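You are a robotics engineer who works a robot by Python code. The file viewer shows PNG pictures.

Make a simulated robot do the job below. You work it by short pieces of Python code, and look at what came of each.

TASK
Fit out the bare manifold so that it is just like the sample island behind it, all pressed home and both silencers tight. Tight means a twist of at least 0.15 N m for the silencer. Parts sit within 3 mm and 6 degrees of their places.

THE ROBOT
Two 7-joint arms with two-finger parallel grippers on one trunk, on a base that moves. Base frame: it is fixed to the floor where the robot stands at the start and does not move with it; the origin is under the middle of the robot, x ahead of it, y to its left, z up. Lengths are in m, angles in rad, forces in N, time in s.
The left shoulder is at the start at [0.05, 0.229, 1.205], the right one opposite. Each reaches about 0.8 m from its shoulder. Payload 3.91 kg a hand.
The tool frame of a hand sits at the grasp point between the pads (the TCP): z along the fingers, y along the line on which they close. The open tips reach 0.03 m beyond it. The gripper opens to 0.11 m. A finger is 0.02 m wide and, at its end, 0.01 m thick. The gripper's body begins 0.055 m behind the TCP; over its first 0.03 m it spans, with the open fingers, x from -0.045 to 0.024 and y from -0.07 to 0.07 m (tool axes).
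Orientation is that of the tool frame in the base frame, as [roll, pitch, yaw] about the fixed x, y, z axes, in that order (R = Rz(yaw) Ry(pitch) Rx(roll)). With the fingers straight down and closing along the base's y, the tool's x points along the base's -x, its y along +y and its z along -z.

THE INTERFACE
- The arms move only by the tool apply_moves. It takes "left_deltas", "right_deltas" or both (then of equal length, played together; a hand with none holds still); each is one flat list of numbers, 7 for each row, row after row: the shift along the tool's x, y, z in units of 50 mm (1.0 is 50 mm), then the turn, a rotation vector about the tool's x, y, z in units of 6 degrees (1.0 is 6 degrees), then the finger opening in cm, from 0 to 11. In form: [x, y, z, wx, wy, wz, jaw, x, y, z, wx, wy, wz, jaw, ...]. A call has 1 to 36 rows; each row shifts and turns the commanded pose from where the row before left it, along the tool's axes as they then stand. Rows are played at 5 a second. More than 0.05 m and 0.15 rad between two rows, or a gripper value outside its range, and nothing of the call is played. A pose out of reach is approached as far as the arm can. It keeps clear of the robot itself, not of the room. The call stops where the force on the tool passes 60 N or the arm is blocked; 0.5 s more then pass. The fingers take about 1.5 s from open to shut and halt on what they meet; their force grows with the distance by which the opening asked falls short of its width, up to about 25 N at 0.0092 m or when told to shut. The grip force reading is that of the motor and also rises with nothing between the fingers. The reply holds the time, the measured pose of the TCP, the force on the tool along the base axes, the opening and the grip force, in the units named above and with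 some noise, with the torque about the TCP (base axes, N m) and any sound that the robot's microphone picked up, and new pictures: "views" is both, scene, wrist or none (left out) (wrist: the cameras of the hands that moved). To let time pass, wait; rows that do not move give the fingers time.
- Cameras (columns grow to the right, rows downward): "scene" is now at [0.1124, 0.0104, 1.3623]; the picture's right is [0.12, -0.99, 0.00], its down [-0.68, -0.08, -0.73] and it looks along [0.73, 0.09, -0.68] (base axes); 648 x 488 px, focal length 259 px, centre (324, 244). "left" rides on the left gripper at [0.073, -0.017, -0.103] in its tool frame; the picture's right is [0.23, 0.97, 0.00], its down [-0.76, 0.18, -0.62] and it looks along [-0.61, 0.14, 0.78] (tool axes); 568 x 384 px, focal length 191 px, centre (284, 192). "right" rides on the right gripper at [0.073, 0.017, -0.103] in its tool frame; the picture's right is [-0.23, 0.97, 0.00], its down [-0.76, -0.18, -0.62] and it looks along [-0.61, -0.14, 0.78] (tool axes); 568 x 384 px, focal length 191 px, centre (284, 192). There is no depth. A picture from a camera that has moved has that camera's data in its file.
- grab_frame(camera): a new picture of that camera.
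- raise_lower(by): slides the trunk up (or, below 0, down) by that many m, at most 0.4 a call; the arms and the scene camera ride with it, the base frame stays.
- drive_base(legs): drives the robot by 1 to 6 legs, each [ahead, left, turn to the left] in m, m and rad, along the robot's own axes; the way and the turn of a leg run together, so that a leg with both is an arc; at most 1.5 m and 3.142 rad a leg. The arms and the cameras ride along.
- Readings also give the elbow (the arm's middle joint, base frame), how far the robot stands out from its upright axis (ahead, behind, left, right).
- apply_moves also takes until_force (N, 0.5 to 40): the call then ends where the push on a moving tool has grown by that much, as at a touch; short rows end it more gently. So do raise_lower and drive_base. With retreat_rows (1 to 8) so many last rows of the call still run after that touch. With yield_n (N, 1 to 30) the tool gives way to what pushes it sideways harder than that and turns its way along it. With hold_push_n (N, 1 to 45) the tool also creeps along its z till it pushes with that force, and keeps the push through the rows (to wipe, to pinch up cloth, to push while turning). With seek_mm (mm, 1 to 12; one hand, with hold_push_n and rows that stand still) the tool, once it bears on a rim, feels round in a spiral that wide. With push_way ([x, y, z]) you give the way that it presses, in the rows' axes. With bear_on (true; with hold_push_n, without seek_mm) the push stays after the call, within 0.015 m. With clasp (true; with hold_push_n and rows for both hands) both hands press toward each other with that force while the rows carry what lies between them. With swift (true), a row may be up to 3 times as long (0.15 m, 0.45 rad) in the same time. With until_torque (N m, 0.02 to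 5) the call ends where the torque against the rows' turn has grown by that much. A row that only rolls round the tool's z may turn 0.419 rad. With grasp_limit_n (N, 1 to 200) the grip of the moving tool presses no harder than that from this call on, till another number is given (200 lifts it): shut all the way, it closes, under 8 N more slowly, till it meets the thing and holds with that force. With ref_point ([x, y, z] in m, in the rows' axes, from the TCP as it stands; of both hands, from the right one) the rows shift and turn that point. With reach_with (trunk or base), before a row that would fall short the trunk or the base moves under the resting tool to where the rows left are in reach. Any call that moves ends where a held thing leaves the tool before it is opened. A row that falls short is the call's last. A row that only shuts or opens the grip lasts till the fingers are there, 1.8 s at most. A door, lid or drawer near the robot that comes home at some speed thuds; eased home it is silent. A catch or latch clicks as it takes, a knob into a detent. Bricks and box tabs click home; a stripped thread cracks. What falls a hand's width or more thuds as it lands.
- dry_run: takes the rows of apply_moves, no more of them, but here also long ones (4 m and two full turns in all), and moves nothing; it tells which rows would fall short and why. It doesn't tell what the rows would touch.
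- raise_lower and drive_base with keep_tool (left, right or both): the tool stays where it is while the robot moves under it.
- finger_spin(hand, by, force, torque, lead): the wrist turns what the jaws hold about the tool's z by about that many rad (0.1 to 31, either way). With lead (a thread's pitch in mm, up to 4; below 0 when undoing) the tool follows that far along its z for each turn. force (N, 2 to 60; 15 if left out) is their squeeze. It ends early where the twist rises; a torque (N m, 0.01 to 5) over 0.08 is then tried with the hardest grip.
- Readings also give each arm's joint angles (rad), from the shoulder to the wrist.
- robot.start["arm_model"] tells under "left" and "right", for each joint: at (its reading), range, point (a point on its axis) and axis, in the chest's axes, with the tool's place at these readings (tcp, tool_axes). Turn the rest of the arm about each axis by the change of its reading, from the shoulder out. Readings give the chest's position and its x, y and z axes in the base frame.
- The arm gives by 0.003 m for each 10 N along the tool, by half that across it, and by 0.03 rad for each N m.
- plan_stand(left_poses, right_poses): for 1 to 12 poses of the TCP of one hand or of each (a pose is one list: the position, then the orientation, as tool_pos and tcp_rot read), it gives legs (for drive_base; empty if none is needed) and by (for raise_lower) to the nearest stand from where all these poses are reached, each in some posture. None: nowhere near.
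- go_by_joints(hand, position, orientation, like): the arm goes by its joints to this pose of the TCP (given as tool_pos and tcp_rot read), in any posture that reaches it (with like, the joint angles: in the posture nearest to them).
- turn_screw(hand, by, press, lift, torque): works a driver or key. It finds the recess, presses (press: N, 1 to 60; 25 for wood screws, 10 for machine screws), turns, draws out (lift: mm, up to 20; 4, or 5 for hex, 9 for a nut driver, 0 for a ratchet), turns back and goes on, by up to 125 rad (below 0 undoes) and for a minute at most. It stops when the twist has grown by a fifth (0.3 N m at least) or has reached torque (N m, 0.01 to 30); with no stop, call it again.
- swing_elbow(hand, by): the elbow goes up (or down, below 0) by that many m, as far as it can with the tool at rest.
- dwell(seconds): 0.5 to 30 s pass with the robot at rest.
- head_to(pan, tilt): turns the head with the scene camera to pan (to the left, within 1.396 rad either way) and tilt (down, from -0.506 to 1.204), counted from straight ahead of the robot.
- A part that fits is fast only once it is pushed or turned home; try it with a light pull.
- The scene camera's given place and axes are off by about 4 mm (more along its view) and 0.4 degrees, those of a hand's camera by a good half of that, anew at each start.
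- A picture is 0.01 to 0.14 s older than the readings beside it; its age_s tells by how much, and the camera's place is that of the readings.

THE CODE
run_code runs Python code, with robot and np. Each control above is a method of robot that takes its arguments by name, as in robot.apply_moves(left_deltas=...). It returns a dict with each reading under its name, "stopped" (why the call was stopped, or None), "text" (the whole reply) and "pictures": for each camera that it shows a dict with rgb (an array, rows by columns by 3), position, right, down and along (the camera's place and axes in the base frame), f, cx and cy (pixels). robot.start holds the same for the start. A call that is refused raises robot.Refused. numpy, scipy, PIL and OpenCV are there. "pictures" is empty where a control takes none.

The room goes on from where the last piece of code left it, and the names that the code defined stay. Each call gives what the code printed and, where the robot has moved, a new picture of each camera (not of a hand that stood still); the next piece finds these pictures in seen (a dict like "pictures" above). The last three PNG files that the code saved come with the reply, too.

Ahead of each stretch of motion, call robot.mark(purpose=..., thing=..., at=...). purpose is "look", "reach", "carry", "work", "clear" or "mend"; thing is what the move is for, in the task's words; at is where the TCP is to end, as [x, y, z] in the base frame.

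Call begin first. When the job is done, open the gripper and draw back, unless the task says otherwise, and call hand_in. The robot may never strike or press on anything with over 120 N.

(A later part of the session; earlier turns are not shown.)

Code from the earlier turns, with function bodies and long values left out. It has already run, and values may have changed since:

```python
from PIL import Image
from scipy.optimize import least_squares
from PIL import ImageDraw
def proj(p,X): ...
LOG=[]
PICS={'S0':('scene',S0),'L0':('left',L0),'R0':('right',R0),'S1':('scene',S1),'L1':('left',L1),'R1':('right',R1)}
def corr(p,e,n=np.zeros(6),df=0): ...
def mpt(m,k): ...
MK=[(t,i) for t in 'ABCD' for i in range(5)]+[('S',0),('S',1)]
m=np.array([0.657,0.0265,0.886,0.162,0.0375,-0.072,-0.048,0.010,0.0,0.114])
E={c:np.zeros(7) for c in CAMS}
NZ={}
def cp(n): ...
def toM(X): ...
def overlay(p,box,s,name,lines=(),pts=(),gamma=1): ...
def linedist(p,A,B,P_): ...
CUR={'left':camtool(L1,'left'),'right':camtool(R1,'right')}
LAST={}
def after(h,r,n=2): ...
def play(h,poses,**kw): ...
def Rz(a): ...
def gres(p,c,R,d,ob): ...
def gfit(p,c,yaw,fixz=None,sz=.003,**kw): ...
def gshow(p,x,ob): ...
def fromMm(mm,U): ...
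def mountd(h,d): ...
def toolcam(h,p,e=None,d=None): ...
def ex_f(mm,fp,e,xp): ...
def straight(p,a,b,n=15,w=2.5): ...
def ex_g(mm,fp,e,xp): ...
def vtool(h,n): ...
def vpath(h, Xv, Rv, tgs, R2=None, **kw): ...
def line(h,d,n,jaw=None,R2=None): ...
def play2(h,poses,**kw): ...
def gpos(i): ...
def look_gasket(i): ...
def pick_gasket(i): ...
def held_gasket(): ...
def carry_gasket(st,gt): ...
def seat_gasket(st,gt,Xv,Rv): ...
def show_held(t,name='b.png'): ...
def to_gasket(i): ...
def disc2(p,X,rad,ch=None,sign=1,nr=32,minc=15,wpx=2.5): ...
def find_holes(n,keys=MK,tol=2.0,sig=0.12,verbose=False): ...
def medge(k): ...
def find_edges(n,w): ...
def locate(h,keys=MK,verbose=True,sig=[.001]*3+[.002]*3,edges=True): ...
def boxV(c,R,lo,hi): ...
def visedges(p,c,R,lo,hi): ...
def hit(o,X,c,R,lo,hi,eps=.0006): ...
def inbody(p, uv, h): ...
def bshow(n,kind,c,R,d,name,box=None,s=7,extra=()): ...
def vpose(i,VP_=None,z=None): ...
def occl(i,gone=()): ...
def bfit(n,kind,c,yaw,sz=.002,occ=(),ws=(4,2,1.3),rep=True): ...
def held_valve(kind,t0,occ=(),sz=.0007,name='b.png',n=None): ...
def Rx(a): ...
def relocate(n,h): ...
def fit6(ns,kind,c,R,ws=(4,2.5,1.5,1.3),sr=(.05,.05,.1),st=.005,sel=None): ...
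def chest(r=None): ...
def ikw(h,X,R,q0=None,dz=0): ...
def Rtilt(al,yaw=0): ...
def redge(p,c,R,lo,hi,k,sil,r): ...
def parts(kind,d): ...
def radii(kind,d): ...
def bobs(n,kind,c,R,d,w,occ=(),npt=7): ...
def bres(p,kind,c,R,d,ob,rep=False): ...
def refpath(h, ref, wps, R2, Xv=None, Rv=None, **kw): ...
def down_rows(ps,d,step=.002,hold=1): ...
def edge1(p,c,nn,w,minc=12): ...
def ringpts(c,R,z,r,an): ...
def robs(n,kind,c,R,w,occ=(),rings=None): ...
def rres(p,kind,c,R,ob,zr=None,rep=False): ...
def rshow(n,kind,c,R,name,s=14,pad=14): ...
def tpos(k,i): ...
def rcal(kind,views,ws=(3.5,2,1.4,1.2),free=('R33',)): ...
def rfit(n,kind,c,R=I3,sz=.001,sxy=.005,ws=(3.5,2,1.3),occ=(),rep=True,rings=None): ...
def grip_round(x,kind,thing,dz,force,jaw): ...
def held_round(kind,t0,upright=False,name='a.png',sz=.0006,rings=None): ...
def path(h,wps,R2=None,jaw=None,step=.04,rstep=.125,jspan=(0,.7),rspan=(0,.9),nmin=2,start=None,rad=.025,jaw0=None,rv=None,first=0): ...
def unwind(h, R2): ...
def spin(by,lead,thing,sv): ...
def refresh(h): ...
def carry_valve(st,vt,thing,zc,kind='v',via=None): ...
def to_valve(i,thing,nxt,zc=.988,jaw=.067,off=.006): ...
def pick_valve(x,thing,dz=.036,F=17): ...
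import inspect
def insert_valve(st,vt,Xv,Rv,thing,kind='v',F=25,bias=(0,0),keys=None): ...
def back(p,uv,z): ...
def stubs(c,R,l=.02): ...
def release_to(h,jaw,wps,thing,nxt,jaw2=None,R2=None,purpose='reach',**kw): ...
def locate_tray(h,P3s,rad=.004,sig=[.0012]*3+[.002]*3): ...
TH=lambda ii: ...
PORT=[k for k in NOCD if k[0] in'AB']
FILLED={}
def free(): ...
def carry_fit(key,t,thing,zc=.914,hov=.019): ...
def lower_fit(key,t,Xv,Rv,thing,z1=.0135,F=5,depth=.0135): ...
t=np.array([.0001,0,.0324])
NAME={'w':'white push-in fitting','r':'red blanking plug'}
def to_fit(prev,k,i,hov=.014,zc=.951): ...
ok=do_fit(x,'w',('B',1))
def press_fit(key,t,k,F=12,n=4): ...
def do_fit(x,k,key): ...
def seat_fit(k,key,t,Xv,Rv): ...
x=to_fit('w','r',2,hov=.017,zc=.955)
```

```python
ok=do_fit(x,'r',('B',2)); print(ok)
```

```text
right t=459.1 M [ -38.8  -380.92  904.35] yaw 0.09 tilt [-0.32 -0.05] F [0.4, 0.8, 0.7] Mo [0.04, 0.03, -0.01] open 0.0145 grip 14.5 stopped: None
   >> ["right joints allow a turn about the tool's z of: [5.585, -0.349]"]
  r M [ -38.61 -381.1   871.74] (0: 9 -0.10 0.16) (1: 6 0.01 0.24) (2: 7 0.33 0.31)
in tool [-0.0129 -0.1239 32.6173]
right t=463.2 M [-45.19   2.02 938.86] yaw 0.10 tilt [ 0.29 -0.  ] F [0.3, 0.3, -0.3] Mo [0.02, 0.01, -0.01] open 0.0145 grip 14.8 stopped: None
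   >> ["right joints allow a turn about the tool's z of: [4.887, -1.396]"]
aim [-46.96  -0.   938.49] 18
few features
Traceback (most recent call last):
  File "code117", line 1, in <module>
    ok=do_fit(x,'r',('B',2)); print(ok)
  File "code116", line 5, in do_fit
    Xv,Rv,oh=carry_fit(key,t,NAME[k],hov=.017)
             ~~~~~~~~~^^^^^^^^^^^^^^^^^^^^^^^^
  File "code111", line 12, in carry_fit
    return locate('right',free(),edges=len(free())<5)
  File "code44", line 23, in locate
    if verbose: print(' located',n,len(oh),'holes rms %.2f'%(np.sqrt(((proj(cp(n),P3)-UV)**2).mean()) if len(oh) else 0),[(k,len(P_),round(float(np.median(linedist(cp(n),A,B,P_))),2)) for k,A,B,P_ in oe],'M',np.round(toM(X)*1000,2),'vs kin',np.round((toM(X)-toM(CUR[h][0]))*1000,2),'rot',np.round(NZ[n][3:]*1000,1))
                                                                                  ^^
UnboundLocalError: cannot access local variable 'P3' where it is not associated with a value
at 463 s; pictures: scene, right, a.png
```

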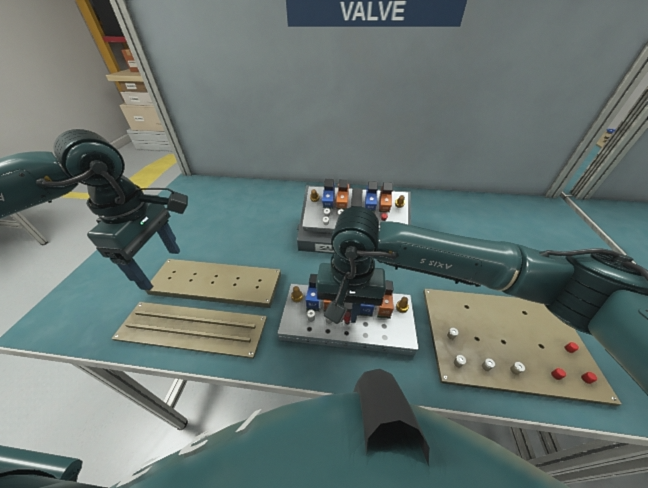

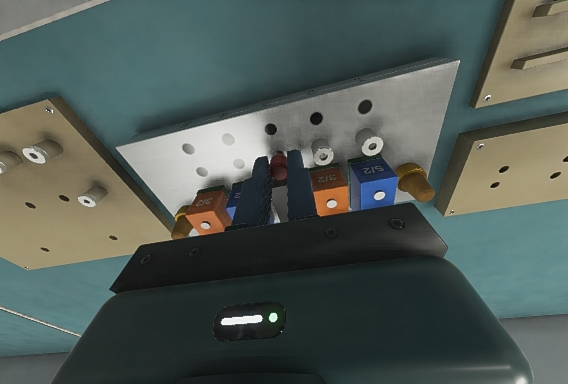

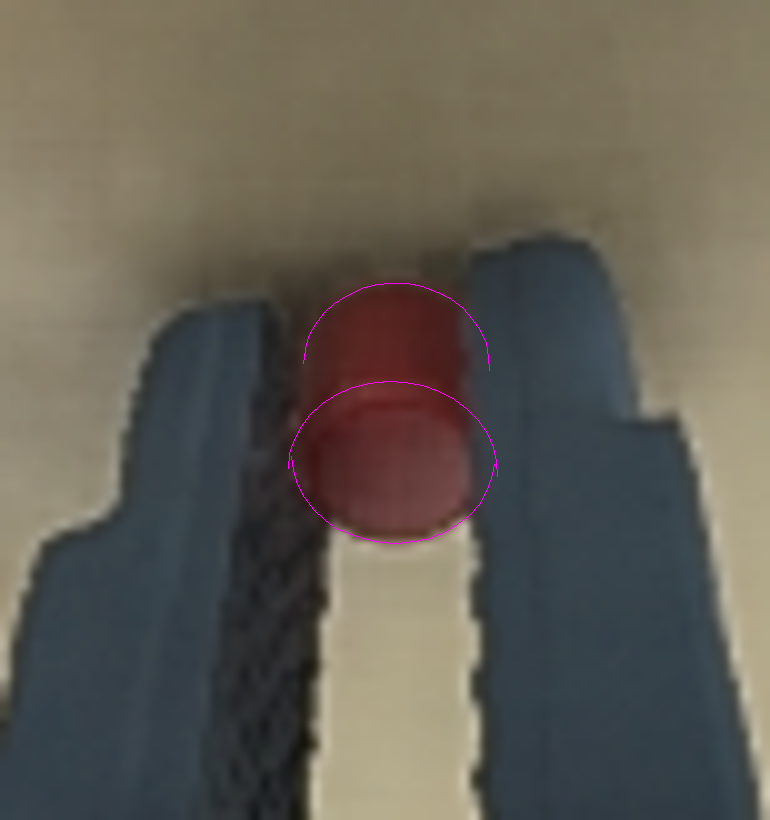

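```python
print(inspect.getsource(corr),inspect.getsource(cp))
print([np.round(NZ[n]*1000,1) for n in['R92','R93','R97','R98','R99']])
Z0=np.mean([NZ[n] for n in['R92','R93','R97','R98','R99']],0)
def locate(h,keys=MK,verbose=True,sig=[.001]*3+[.002]*3,edges=True):
    n=LAST[h]; p=PICS[n][1]; z0=Z0.copy() if h=='right' else np.zeros(6); best=None
    for d in[(0,0),(.002,0),(-.002,0),(0,.002),(0,-.002),(.002,.002),(-.002,-.002),(.002,-.002),(-.002,.002)]:
        NZ[n]=z0+np.r_[d,0,0,0,0]; k=len(find_holes(n,keys=keys,tol=3.0))
        if best is None or k>best[0]: best=(k,NZ[n].copy())
    NZ[n]=best[1]; oh=oe=[]; P3=UV=None
    for tol in(3.0,1.3,1.0):
        oh=find_holes(n,keys=keys,tol=tol); oe=find_edges(n,max(tol,1.3)) if edges else []
        if len(oh)+len(oe)<2: raise RuntimeError('few features')
        P3=np.array([mpt(m,o[1]) for o in oh]).reshape(-1,3); UV=np.array([o[2] for o in oh]).reshape(-1,2)
        def f(z):
            q=corr(p,E[h],z,E[h][6]); d=np.concatenate([(proj(q,P3)-UV).ravel()/.1]+[linedist(q,A,B,P_)/.4 for k,A,B,P_ in oe]); return np.r_[d/(1+(d/2)**2)**.35,(z-z0)/sig]
        s=least_squares(f,NZ[n],x_scale=.001); NZ[n]=s.x
    X,R=vtool(h,n)
    if verbose: print(' located',n,[o[1][0]+str(o[1][1]) for o in oh],'rms %.2f'%(np.sqrt(((proj(cp(n),P3)-UV)**2).mean()) if len(oh) else 0),[(k,len(P_),round(float(np.median(linedist(cp(n),A,B,P_))),2)) for k,A,B,P_ in oe],'M',np.round(toM(X)*1000,2),'vs kin',np.round((toM(X)-toM(CUR[h][0]))*1000,2),'rot',np.round(NZ[n][3:]*1000,1))
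    return X,R,oh
_=locate('right',free(),edges=True)
Xv,Rv,_=locate('right',free(),edges=False)
t=np.array([0,0,.0326]); t2=held_round('r',t,name='b.png')
n=LAST['right']; overlay(cp(n),(160,80,400,200),5,'a.png',pts=[mpt(m,k) for k in PORT])
```

```text
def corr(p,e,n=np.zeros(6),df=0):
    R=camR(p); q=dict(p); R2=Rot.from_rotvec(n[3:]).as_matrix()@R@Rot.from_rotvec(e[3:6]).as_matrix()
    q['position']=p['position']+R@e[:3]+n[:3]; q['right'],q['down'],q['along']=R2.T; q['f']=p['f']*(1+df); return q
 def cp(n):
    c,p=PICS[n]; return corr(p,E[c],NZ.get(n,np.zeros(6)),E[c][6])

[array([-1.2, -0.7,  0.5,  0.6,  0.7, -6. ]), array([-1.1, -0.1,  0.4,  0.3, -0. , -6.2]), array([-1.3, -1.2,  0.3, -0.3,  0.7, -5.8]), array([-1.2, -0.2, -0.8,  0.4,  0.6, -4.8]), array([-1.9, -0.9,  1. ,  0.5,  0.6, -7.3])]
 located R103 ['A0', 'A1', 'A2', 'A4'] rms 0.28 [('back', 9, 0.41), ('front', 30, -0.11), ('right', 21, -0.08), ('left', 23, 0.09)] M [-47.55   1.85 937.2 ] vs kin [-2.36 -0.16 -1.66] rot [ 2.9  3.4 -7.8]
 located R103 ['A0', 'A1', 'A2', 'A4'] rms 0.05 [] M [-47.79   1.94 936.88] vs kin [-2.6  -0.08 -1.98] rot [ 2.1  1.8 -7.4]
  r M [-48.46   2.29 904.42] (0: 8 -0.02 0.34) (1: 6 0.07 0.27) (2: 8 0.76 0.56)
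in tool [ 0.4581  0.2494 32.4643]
at 463 s; pictures: b.png, a.png
```

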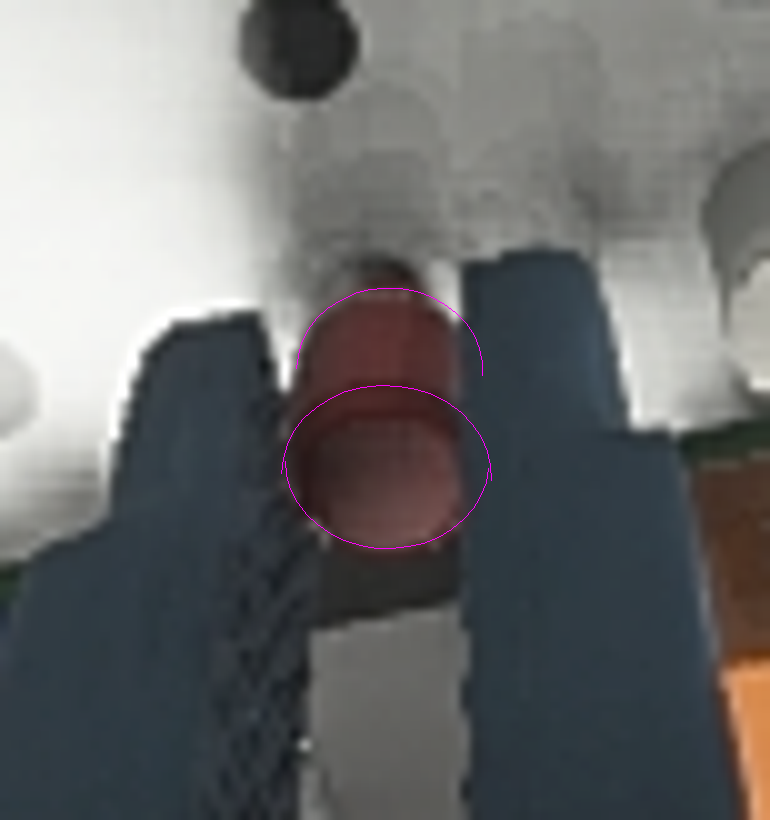

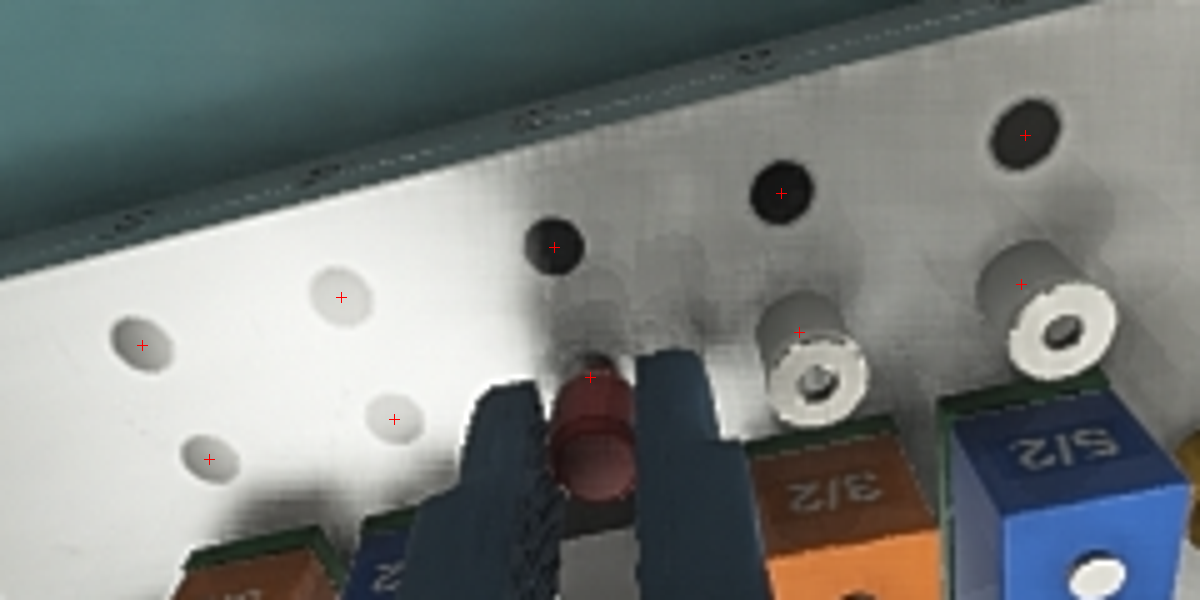

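```python
ims=[]
for n in['R102','R103','R97','R92']:
    a=(255*(PICS[n][1]['rgb']/255.)**.7).astype(np.uint8); im=Image.fromarray(a).crop((260,140,300,190)).resize((400,500),Image.BICUBIC); d=ImageDraw.Draw(im)
    for yy in range(0,500,50): d.line([0,yy,15,yy],fill=(0,255,0))
    X,R=vtool('right',n); p=cp(n); tt=np.array([0,0,.0325])
    for L in(.008,.012,.016):
        q=(proj(p,X+R@(tt+[.003,0,L]))-[260,140])*10; d.line([q[0]-6,q[1],q[0]+6,q[1]],fill=(0,255,255))
    ims.append(np.array(im))
Image.fromarray(np.hstack(ims)).save('a.png')
```

```text
at 463 s; pictures: a.png
```

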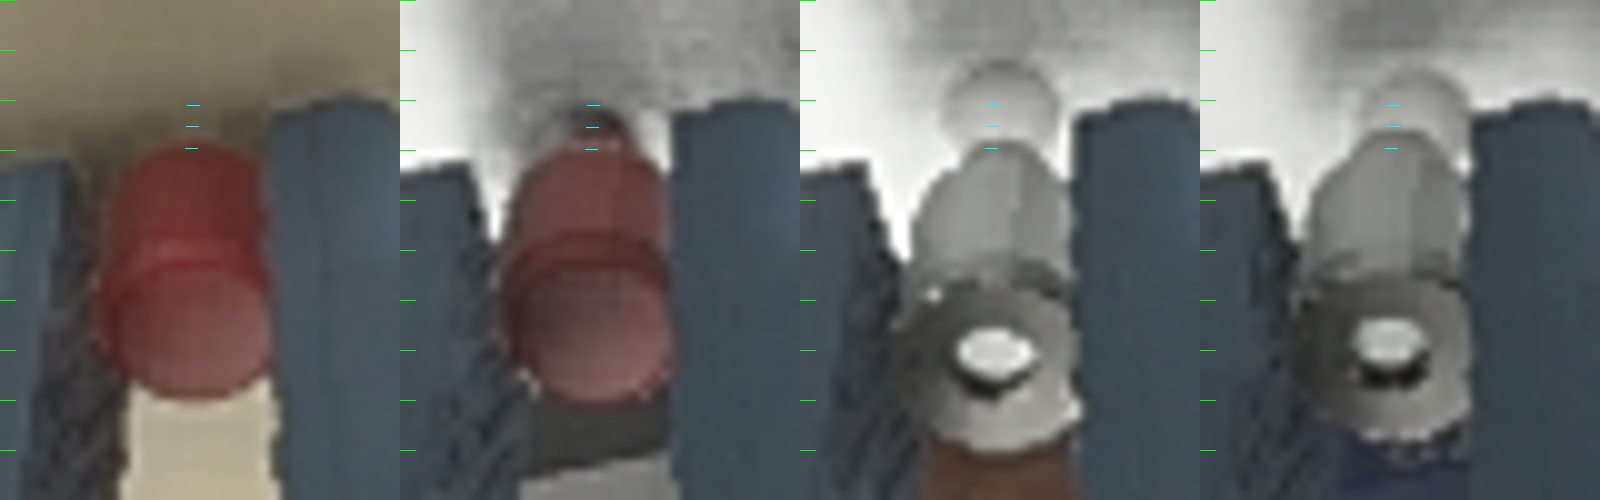

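```python
def seat_fit(k,key,t,Xv,Rv):
    Xv,Rv,c=lower_fit(key,t,Xv,Rv,NAME[k],z1=.0148,F=8,depth=.0178); snap='snap' in LOG[-1]['text']
    globals().update(t=t,Xv=Xv,Rv=Rv,pushed=False)
    if not snap and c[2]<.004 and np.hypot(*c[:2])<.0015: snap,c=press_fit(key,t,k); globals().update(pushed=True)
    held_round(k,t)
    if snap and c[2]<.0012: FILLED[key]=k; return True
    print('NOT HOME YET'); return False
ok=seat_fit('r',('B',2),np.array([.0001,0,.0326]),Xv,Rv); print(ok)
```

```text
right t=465.9 M [-45.04   0.8  925.7 ] yaw -0.03 tilt [-0.35 -0.12] F [0.0, 0.4, -0.5] Mo [0.0, -0.02, 0.05] open 0.0145 grip 15.4 stopped: stopped in row 11 (right hand): the force on the tool changed by as much as was asked; the commanded pose now lies on the row's line, as far along as the tool got
   >> ["right joints allow a turn about the tool's z of: [4.887, -1.396]", "stopped in row 11 (right hand): the force on the tool changed by as much as was asked; the commanded pose now lies on the row's line, as far along as the tool got"]
 located R104 ['A0', 'A1', 'A2', 'A4'] rms 0.03 [] M [-46.67   0.24 925.53] vs kin [-1.62 -0.56 -0.17] rot [-0.2  0.6 -5.1]
part off port [0.35 0.13 4.05]
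  r M [-46.32   0.08 892.6 ] (0: 9 -0.02 0.15) (1: 6 -0.06 0.18) (2: 3 0.95 0.86)
in tool [-0.1844 -0.0481 32.9307]
NOT HOME YET
False
at 466 s; pictures: scene, right, a.png
```

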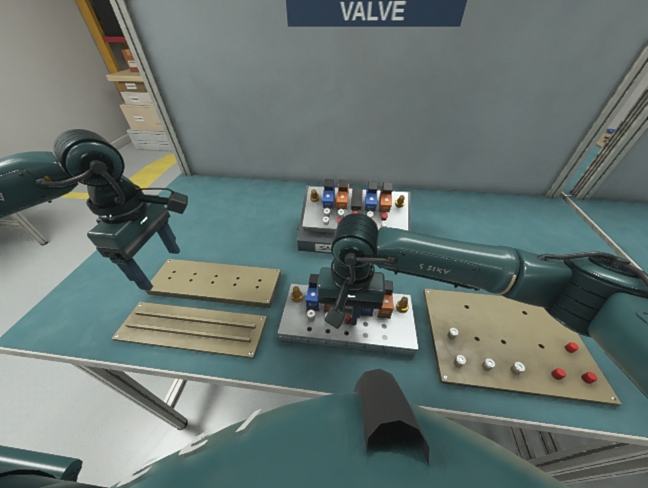

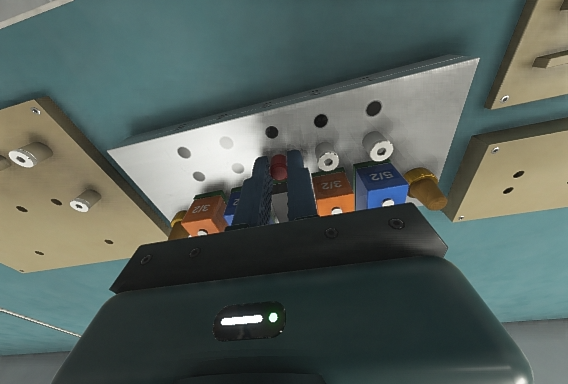

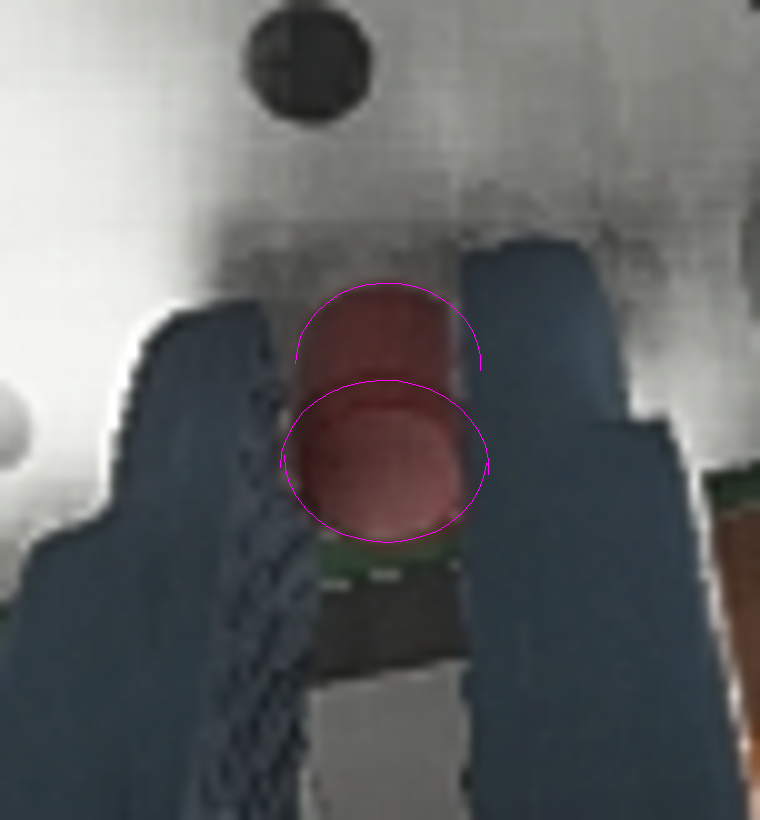

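```python
snap,c=press_fit(('B',2),t,'r',F=15,n=5); held_round('r',t); print(snap)
```

```text
right t=467.1 M [-44.48   1.11 921.83] yaw 0.13 tilt [-0.45 -0.08] F [-0.2, -2.6, 15.1] Mo [-0.09, 0.0, 0.0] open 0.0145 grip 15.1 stopped: None
   >> ["right joints allow a turn about the tool's z of: [4.887, -1.396]", 'heard: snap']
 located R105 ['A0', 'A1', 'A2', 'A4', 'B4'] rms 0.03 [] M [-46.78   0.22 921.08] vs kin [-2.3  -0.89 -0.75] rot [ 0.4  1.  -8.2]
part off port [ 0.29  0.16 -0.39]
  r M [-46.56   0.06 888.33] (0: 9 -0.01 0.09) (1: 6 -0.01 0.21) (2: 2 0.07 0.79)
in tool [-0.0067 -0.0911 32.7564]
True
at 467 s; pictures: scene, right, a.png
```

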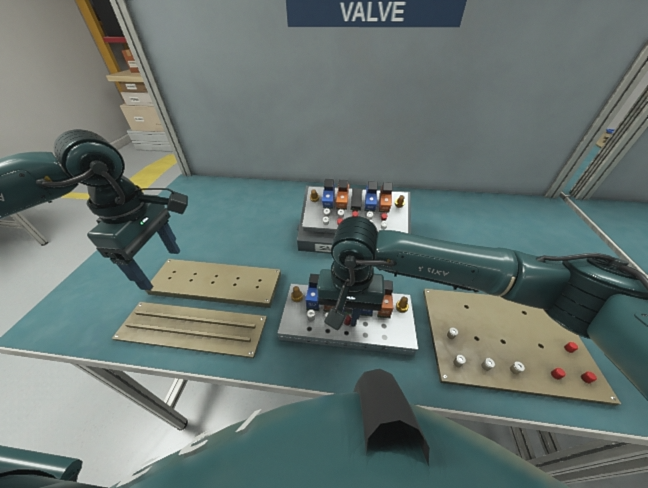

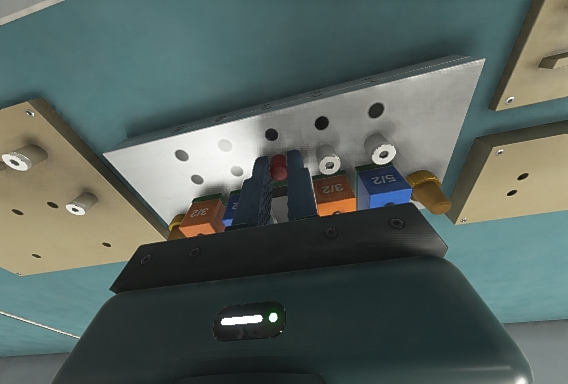

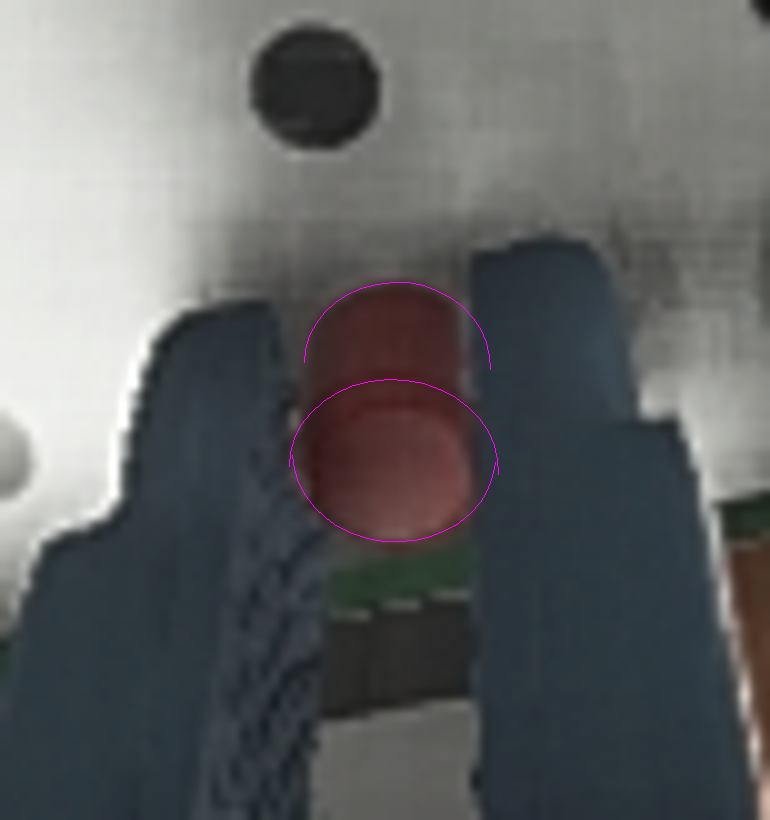

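```python
FILLED[('B',2)]='r'
def seat_fit(k,key,t,Xv,Rv):
    Xv,Rv,c=lower_fit(key,t,Xv,Rv,NAME[k],z1=.0148,F=8,depth=.0178); snap='snap' in LOG[-1]['text']
    globals().update(t=t,Xv=Xv,Rv=Rv,pushed=False)
    if (not snap or c[2]>.0006) and c[2]<.0065 and np.hypot(*c[:2])<.0015:
        s2,c=press_fit(key,t,k,F=15,n=5); snap|=s2; globals().update(pushed=True)
    held_round(k,t)
    if snap and c[2]<.0008: FILLED[key]=k; return True
    print('NOT HOME YET'); return False
def do_fit(x,k,key):
    t=grip_round(x,k,NAME[k],.0325,17,.022)
    if not(.012<LOG[-1]['right_opening']<.017) or abs(t[0])>.003: print('ODD GRIP'); return False
    globals().update(t=t)
    Xv,Rv,oh=carry_fit(key,t,NAME[k],hov=.0195)
    globals().update(Xv=Xv,Rv=Rv)
    if not(.012<LOG[-1]['right_opening']<.017): print('LOST'); return False
    t2=held_round(k,t,name='b.png')
    if np.linalg.norm((t2-t)[[0,2]])>.0012 or np.linalg.norm(Xv-CUR['right'][0])>.005 or len(oh)<min(3,len(free())-1): print('CHECK'); return False
    t=.65*t+.35*t2; t[1]=0
    return seat_fit(k,key,t,Xv,Rv)
def cycle(prev,k,i,key):
    x=to_fit(prev,k,i,hov=.017 if pushed else .014,zc=.955 if pushed else .951); globals().update(x=x)
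    d=toM(x)-toM(CUR['right'][0])
    if np.hypot(*d[:2])>.006 or np.linalg.norm(x-tpos(k,i))>.005: print('CHECK PICK',d); return False
    return do_fit(x,k,key)
pushed=True
ok=cycle('r','w',3,('B',3)); print(ok)
```

```text
right t=468.5 M [-44.73   0.58 921.85] yaw 0.03 tilt [-0.31 -0.21] F [0.3, -0.3, -0.2] Mo [0.01, 0.02, 0.04] open 0.0232 grip 0.0 stopped: None
   >> ["right joints allow a turn about the tool's z of: [4.887, -1.396]"]
right t=471.0 M [ -40.2  -210.98  911.5 ] yaw -0.02 tilt [0.31 0.2 ] F [-0.8, -0.3, -0.1] Mo [-0.01, 0.03, -0.02] open 0.0304 grip 0.0 stopped: None
   >> ["right joints allow a turn about the tool's z of: [5.236, -0.873]"]
others 3 [ 0.75  0.25 -0.58]
  w M [ -39.02 -209.97  869.72] (0: 8 -0.23 0.18) (1: 15 -0.17 0.37) (2: 10 -0.32 0.87) (3: 12 0.22 0.70)
right t=473.2 M [ -37.91 -209.37  903.07] yaw 0.50 tilt [-0.11 -0.04] F [-0.1, 0.6, -0.4] Mo [0.04, 0.03, -0.01] open 0.0146 grip 14.5 stopped: None
   >> ["right joints allow a turn about the tool's z of: [5.236, -0.873]"]
  w M [ -37.6  -209.56  870.68] (0: 9 0.07 0.25) (1: 6 -0.02 0.13) (2: 3 0.13 0.85) (3: 11 0.26 0.27)
in tool [-0.247  -0.1644 32.391 ]
right t=475.4 M [-44.38 -36.28 939.81] yaw 0.01 tilt [-0.21 -0.06] F [-0.9, -0.1, 0.2] Mo [-0.02, 0.01, 0.04] open 0.0146 grip 14.8 stopped: None
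   >> ["right joints allow a turn about the tool's z of: [4.887, -1.222]"]
aim [-46.96 -36.98 940.77] 9
 located R109 ['A0', 'A1', 'A2', 'A3'] rms 0.04 [] M [-46.65 -36.74 939.02] vs kin [-2.27 -0.46 -0.8 ] rot [ 0.9  1.2 -6.9]
  w M [-46.35 -36.95 906.57] (0: 7 -0.00 0.25) (1: 6 -0.03 0.29) (2: 4 -0.12 0.30) (3: 10 0.20 0.52)
in tool [-0.2247 -0.1918 32.4437]
right t=478.2 M [-44.72 -36.94 919.9 ] yaw -0.03 tilt [-0.37  0.02] F [2.4, 0.5, 3.4] Mo [0.02, -0.05, -0.01] open 0.0146 grip 14.4 stopped: None
   >> ["right joints allow a turn about the tool's z of: [4.887, -1.222]"]
 located R110 ['A0', 'A1', 'A2', 'A3'] rms 0.02 [] M [-47.28 -37.09 920.1 ] vs kin [-2.56 -0.16  0.2 ] rot [ 1.2  1.2 -6.6]
part off port [ 0.09 -0.09 -1.18]
right t=479.4 M [-44.64 -36.96 919.82] yaw -0.03 tilt [-0.3   0.01] F [1.0, -1.3, 14.5] Mo [-0.05, 0.07, 0.01] open 0.0146 grip 15.1 stopped: None
   >> ["right joints allow a turn about the tool's z of: [4.887, -1.222]"]
 located R111 ['A0', 'A1', 'A2', 'A3'] rms 0.02 [] M [-47.24 -37.09 920.07] vs kin [-2.6  -0.13  0.25] rot [ 1.4  1.2 -6.6]
part off port [ 0.09 -0.08 -1.22]
  w M [-47.05 -37.35 887.84] (0: 2 -0.18 0.25) (1: 5 0.07 0.38) (2: 4 0.19 0.26) (3: 10 0.21 0.46)
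in tool [-0.0584 -0.2853 32.2273]
NOT HOME YET
False
at 479 s; pictures: scene, right, b.png, a.png
```

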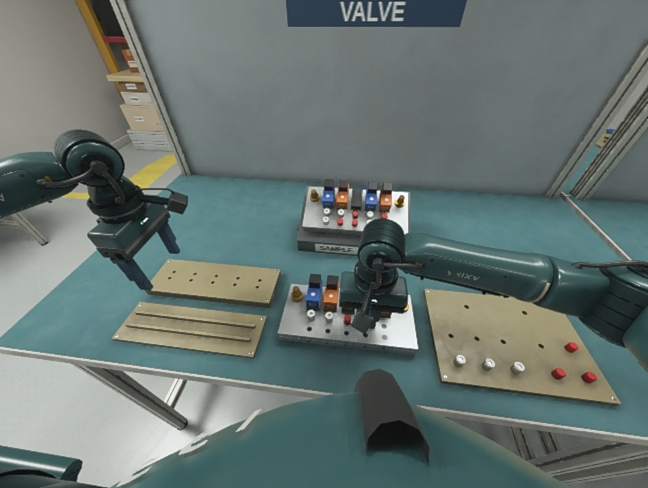

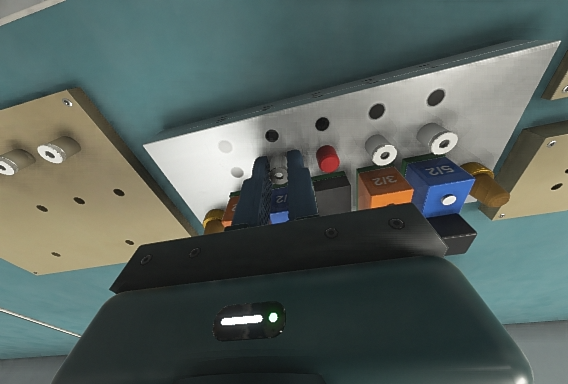

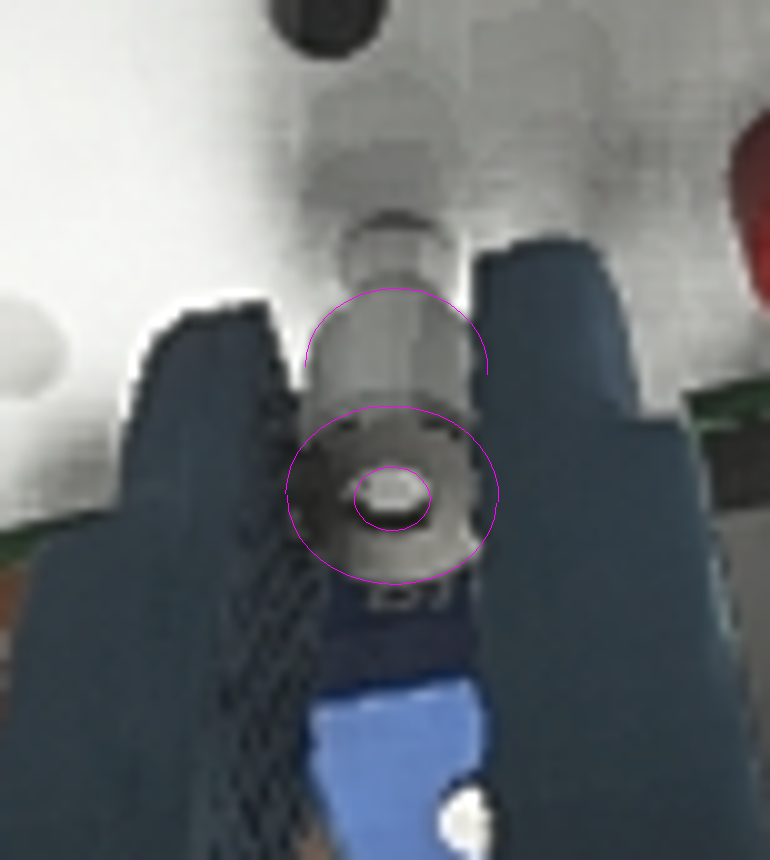

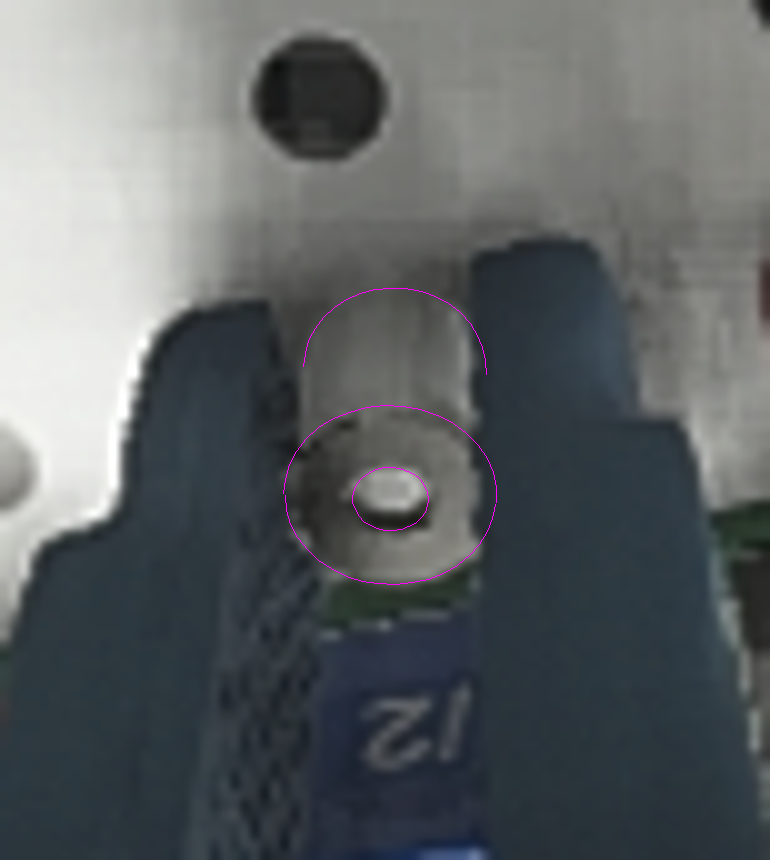

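```python
r=robot.grab_frame(camera='right'); print(r['text'][:600]); print(r.keys())
print(LOG[-2]['text']); print(LOG[-1]['text'])
```

```text
taken
dict_keys(['stopped', 'text', 'taken', 'pictures'])
clock: 478.2
left_tool_pos: [0.5526, 0.3822, 1.0271]
left_tcp_rot: [3.142, 0.0, -1.413]
left_wrist_force: [0.4, 0.5, -0.6]
left_moment: [0.03, 0.01, 0.0]
left_opening: 0.0803
left_finger_force: 0.0
left_joint angles: [1.422, 1.328, -1.37, 1.963, -1.581, 1.637, -0.941]
left_elbow: [0.2778, 0.5024, 1.1966]
right_tool_pos: [0.6092, -0.0094, 0.9199]
right_tcp_rot: [3.141, 0.007, -2.989]
right_wrist_force: [2.4, 0.5, 3.4]
right_moment: [0.02, -0.05, -0.01]
right_opening: 0.0146
right_finger_force: 14.4
right_joint angles: [1.194, 0.38, -1.466, 1.833, -1.923, 1.621, -1.709]
right_elbow: [0.592, -0.3118, 1.1]
right joints allow a turn about the tool's z of: [4.887, -1.222]
trunk travel left (down, up): [-0.428, 0.075]
robot x, y, heading: [0.2202, -0.0399, 0.161]
stands out: [0.453, 0.295, 0.589, 0.381]
chest position: [0.2206, -0.0403, 1.2085]
chest axes: [[0.9873, 0.1588, 0.0], [-0.1588, 0.9873, 0.0], [0.0, 0.0, 1.0]]
head pan, tilt: [0.124, 0.75]
clock: 479.4
left_tool_pos: [0.5521, 0.382, 1.027]
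left_tcp_rot: [-3.14, 0.0, -1.413]
left_wrist_force: [0.3, -0.5, 0.6]
left_mean force: [0.13, 0.26, 0.07]
left_moment: [-0.01, 0.0, -0.04]
left_opening: 0.0803
left_finger_force: 0.1
left_joint angles: [1.422, 1.328, -1.37, 1.963, -1.581, 1.637, -0.941]
left_elbow: [0.2778, 0.5024, 1.1966]
right_tool_pos: [0.6093, -0.0094, 0.9198]
right_tcp_rot: [3.141, 0.005, -2.987]
right_wrist_force: [1.0, -1.3, 14.5]
right_mean force: [1.67, -1.01, 13.07]
right_moment: [-0.05, 0.07, 0.01]
right_opening: 0.0146
right_finger_force: 15.1
right_joint angles: [1.194, 0.379, -1.466, 1.831, -1.922, 1.621, -1.712]
right_elbow: [0.592, -0.3118, 1.1]
right joints allow a turn about the tool's z of: [4.887, -1.222]
trunk travel left (down, up): [-0.428, 0.075]
robot x, y, heading: [0.2202, -0.04, 0.161]
stands out: [0.452, 0.295, 0.589, 0.381]
chest position: [0.2199, -0.0404, 1.2067]
chest axes: [[0.9873, 0.1588, 0.0007], [-0.1588, 0.9873, 0.0001], [-0.0006, -0.0002, 1.0]]
head pan, tilt: [0.124, 0.75]
at 479 s; pictures: none, as the robot has not moved
```

```python
r=robot.dwell(seconds=.5); print([l for l in r['text'].split('\n') if l.startswith(('right_','heard','clock'))]); after('right',r)
```

```text
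['clock: 479.9', 'right_tool_pos: [0.6092, -0.0094, 0.9198]', 'right_tcp_rot: [3.141, 0.005, -2.987]', 'right_wrist_force: [1.8, -1.8, 14.2]', 'right_mean force: [1.94, -1.29, 13.9]', 'right_moment: [-0.03, 0.07, -0.01]', 'right_opening: 0.0146', 'right_finger_force: 14.6', 'right_joint angles: [1.194, 0.379, -1.466, 1.831, -1.922, 1.621, -1.712]', 'right_elbow: [0.592, -0.3118, 1.1]']
right t=479.9 M [-44.71 -36.95 919.84] yaw -0.03 tilt [-0.32  0.01] F [1.8, -1.8, 14.2] Mo [-0.03, 0.07, -0.01] open 0.0146 grip 14.6 stopped: None
at 480 s; pictures: scene
```

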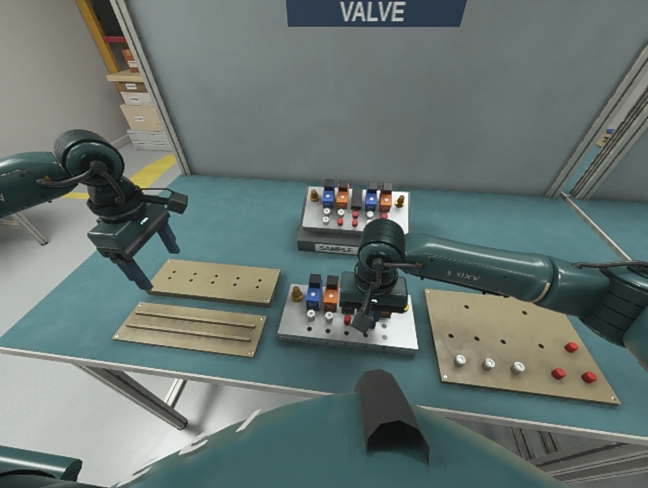

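```python
X,R=CUR['right']
robot.mark(purpose='work',thing=NAME['w'],at=list(map(float,X)))
ps=[(X+[0,0,d],R,0.0) for d in(.002,.004,.0062,.0062,.0062)]
r=play('right',ps); print([l for l in r['text'].split('\n') if 'right_mean' in l])
Xv,Rv,_=locate('right',[q for q in free() if q!=('B',3)],edges=False); t2=held_round('w',t); print(toM(Xv+Rv@t2)-toM(mpt(m,('B',3))))
```

```text
right t=481.0 M [-44.83 -36.86 919.89] yaw -0.02 tilt [-0.35 -0.  ] F [2.2, 0.6, 1.2] Mo [0.03, -0.08, -0.02] open 0.0146 grip 14.5 stopped: None
   >> ["right joints allow a turn about the tool's z of: [4.887, -1.222]"]
['right_mean force: [2.44, 0.82, 0.09]']
 located R113 ['A0', 'A1', 'A2', 'A3', 'B4'] rms 0.02 [] M [-47.39 -37.08 920.11] vs kin [-2.56 -0.22  0.22] rot [ 1.2  1.1 -6.5]
  w M [-47.19 -37.27 887.95] (0: 4 0.02 0.30) (1: 6 0.09 0.60) (2: 4 0.37 0.29) (3: 10 0.20 0.58)
in tool [-0.0272 -0.2055 32.167 ]
[-0.0002 -0.0003 -0.0009]
at 481 s; pictures: scene, a.png
```

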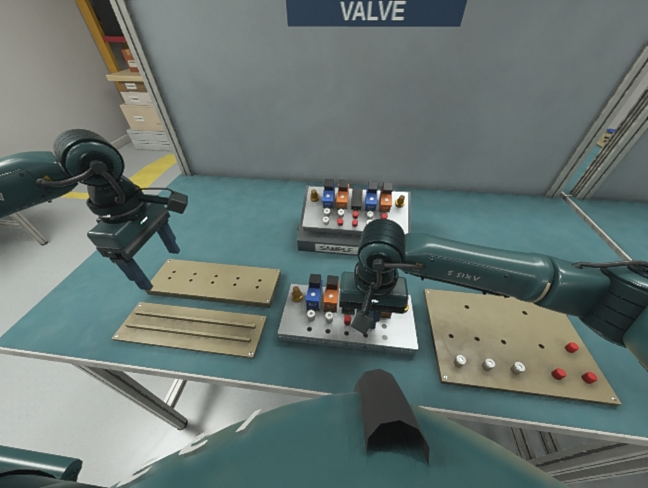

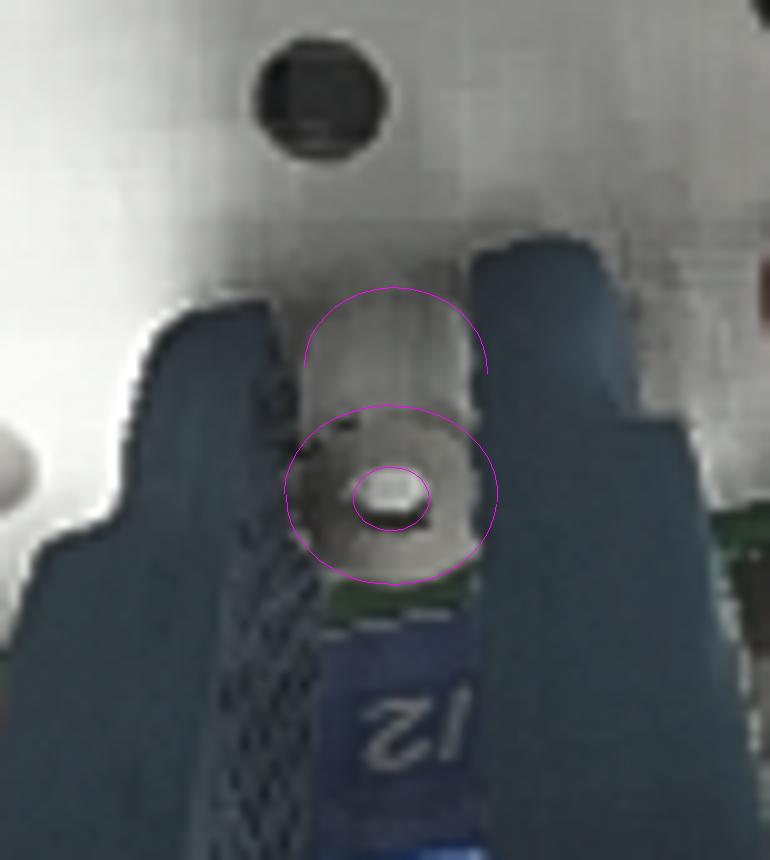

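```python
X,R=CUR['right']
ps=[(X+[0,0,d],R,0.0) for d in(.001,.002,.003,.003,.003)]
r=play('right',ps,until_force=6); print([l for l in r['text'].split('\n') if 'right_mean' in l])
Xv,Rv,_=locate('right',[q for q in free() if q!=('B',3)],edges=False); t2=held_round('w',t); print(toM(Xv+Rv@t2)-toM(mpt(m,('B',3))))
```

```text
right t=482.2 M [-44.31 -37.44 921.73] yaw -0.07 tilt [-0.3  -0.02] F [2.0, 0.5, -0.6] Mo [0.03, -0.11, 0.02] open 0.0146 grip 14.5 stopped: None
   >> ["right joints allow a turn about the tool's z of: [4.887, -1.222]"]
['right_mean force: [2.68, 1.11, -1.26]']
 located R114 ['A0', 'A1', 'A2', 'A3'] rms 0.04 [] M [-47.69 -37.08 922.18] vs kin [-3.38  0.36  0.46] rot [ 1.2  1.6 -5.4]
  w M [-47.16 -37.36 889.83] (0: 7 0.01 0.27) (1: 5 -0.02 0.33) (2: 4 0.04 0.37) (3: 12 0.39 0.53)
in tool [-0.403  -0.2821 32.3559]
[-0.0002 -0.0004  0.001 ]
at 482 s; pictures: scene, a.png
```

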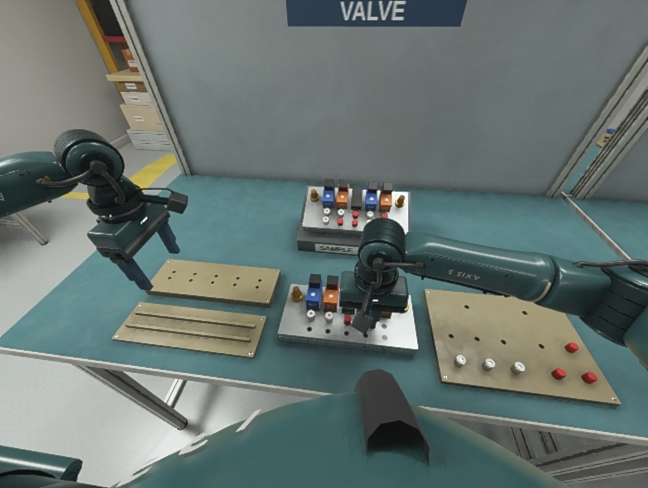

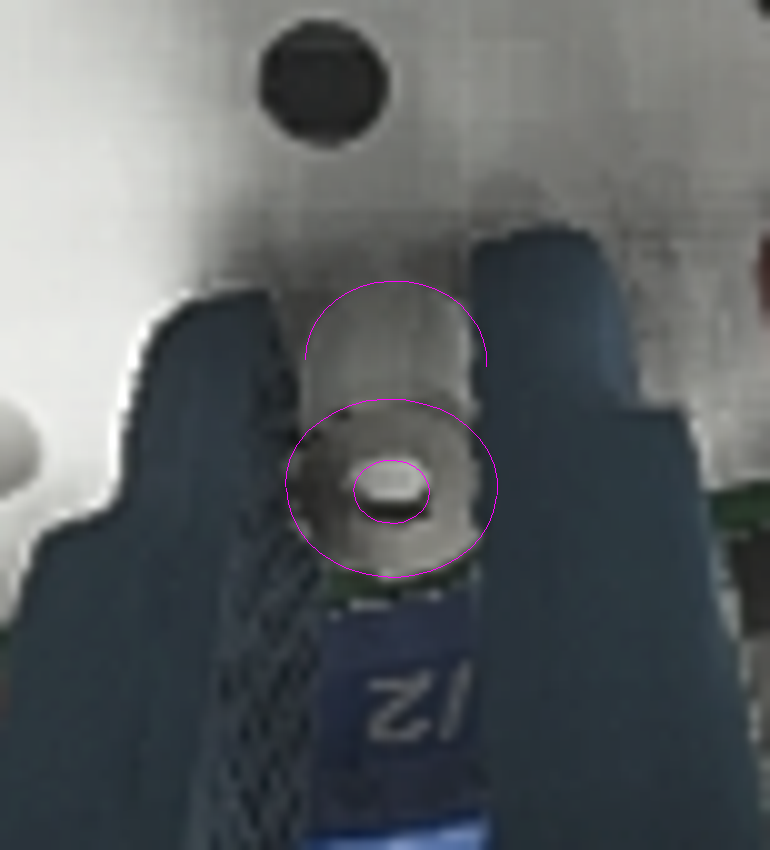

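```python
key=('B',3); X,R=CUR['right']; tg=X+(mpt(m,key)+[0,0,.035])-Xv
robot.mark(purpose='mend',thing=NAME['w'],at=list(map(float,mpt(m,key)+[0,0,.035])))
r=play('right',[(X,R,.02),((X+tg)/2,R,.02),(tg,R,.02),(tg,R,0.0)])
keys=[q for q in free() if q!=key]
Xv,Rv,_=locate('right',keys,edges=False); t=held_round('w',np.array([0,0,Xv[2]-m[2]+.0003]),name='b.png'); print(toM(Xv+Rv@t)-toM(mpt(m,key)))
snap,c=press_fit(key,t,'w',F=16,n=5); held_round('w',t); print(snap)
```

```text
right t=484.0 M [-45.18 -36.37 926.07] yaw -0.08 tilt [ 0.21 -0.11] F [0.3, 0.2, 0.1] Mo [0.02, 0.0, -0.05] open 0.0146 grip 14.9 stopped: None
   >> ["right joints allow a turn about the tool's z of: [4.887, -1.222]"]
 located R115 ['A0', 'A1', 'A2', 'A3'] rms 0.03 [] M [-46.84 -37.03 925.07] vs kin [-1.67 -0.65 -1.  ] rot [ 0.4  0.8 -5.9]
  w M [-47.59 -37.16 888.9 ] (0: 3 -0.00 0.57) (1: 6 0.39 0.28) (2: 6 0.37 0.50) (3: 12 -0.01 0.45)
in tool [ 0.5805 -0.1128 36.1691]
[-0.0006 -0.0002  0.    ]
right t=485.2 M [-43.62 -36.7  921.05] yaw 0.03 tilt [-0.11  0.26] F [0.3, 0.2, 14.7] Mo [-0.01, 0.01, -0.06] open 0.0147 grip 15.0 stopped: None
   >> ["right joints allow a turn about the tool's z of: [4.887, -1.222]", 'heard: snap']
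 located R116 ['A0', 'A1', 'A2', 'A3'] rms 0.03 [] M [-46.52 -37.02 920.34] vs kin [-2.9  -0.32 -0.71] rot [ 0.6  1.4 -6.3]
part off port [-0.1   0.03 -4.7 ]
  w M [-48.4  -36.91 883.98] (0: 7 -0.21 0.40) (1: 4 -0.08 0.24) (2: 5 0.29 0.57) (3: 6 -0.06 0.37)
in tool [ 1.9258 -0.0821 36.3636]
True
at 485 s; pictures: scene, b.png, a.png
```

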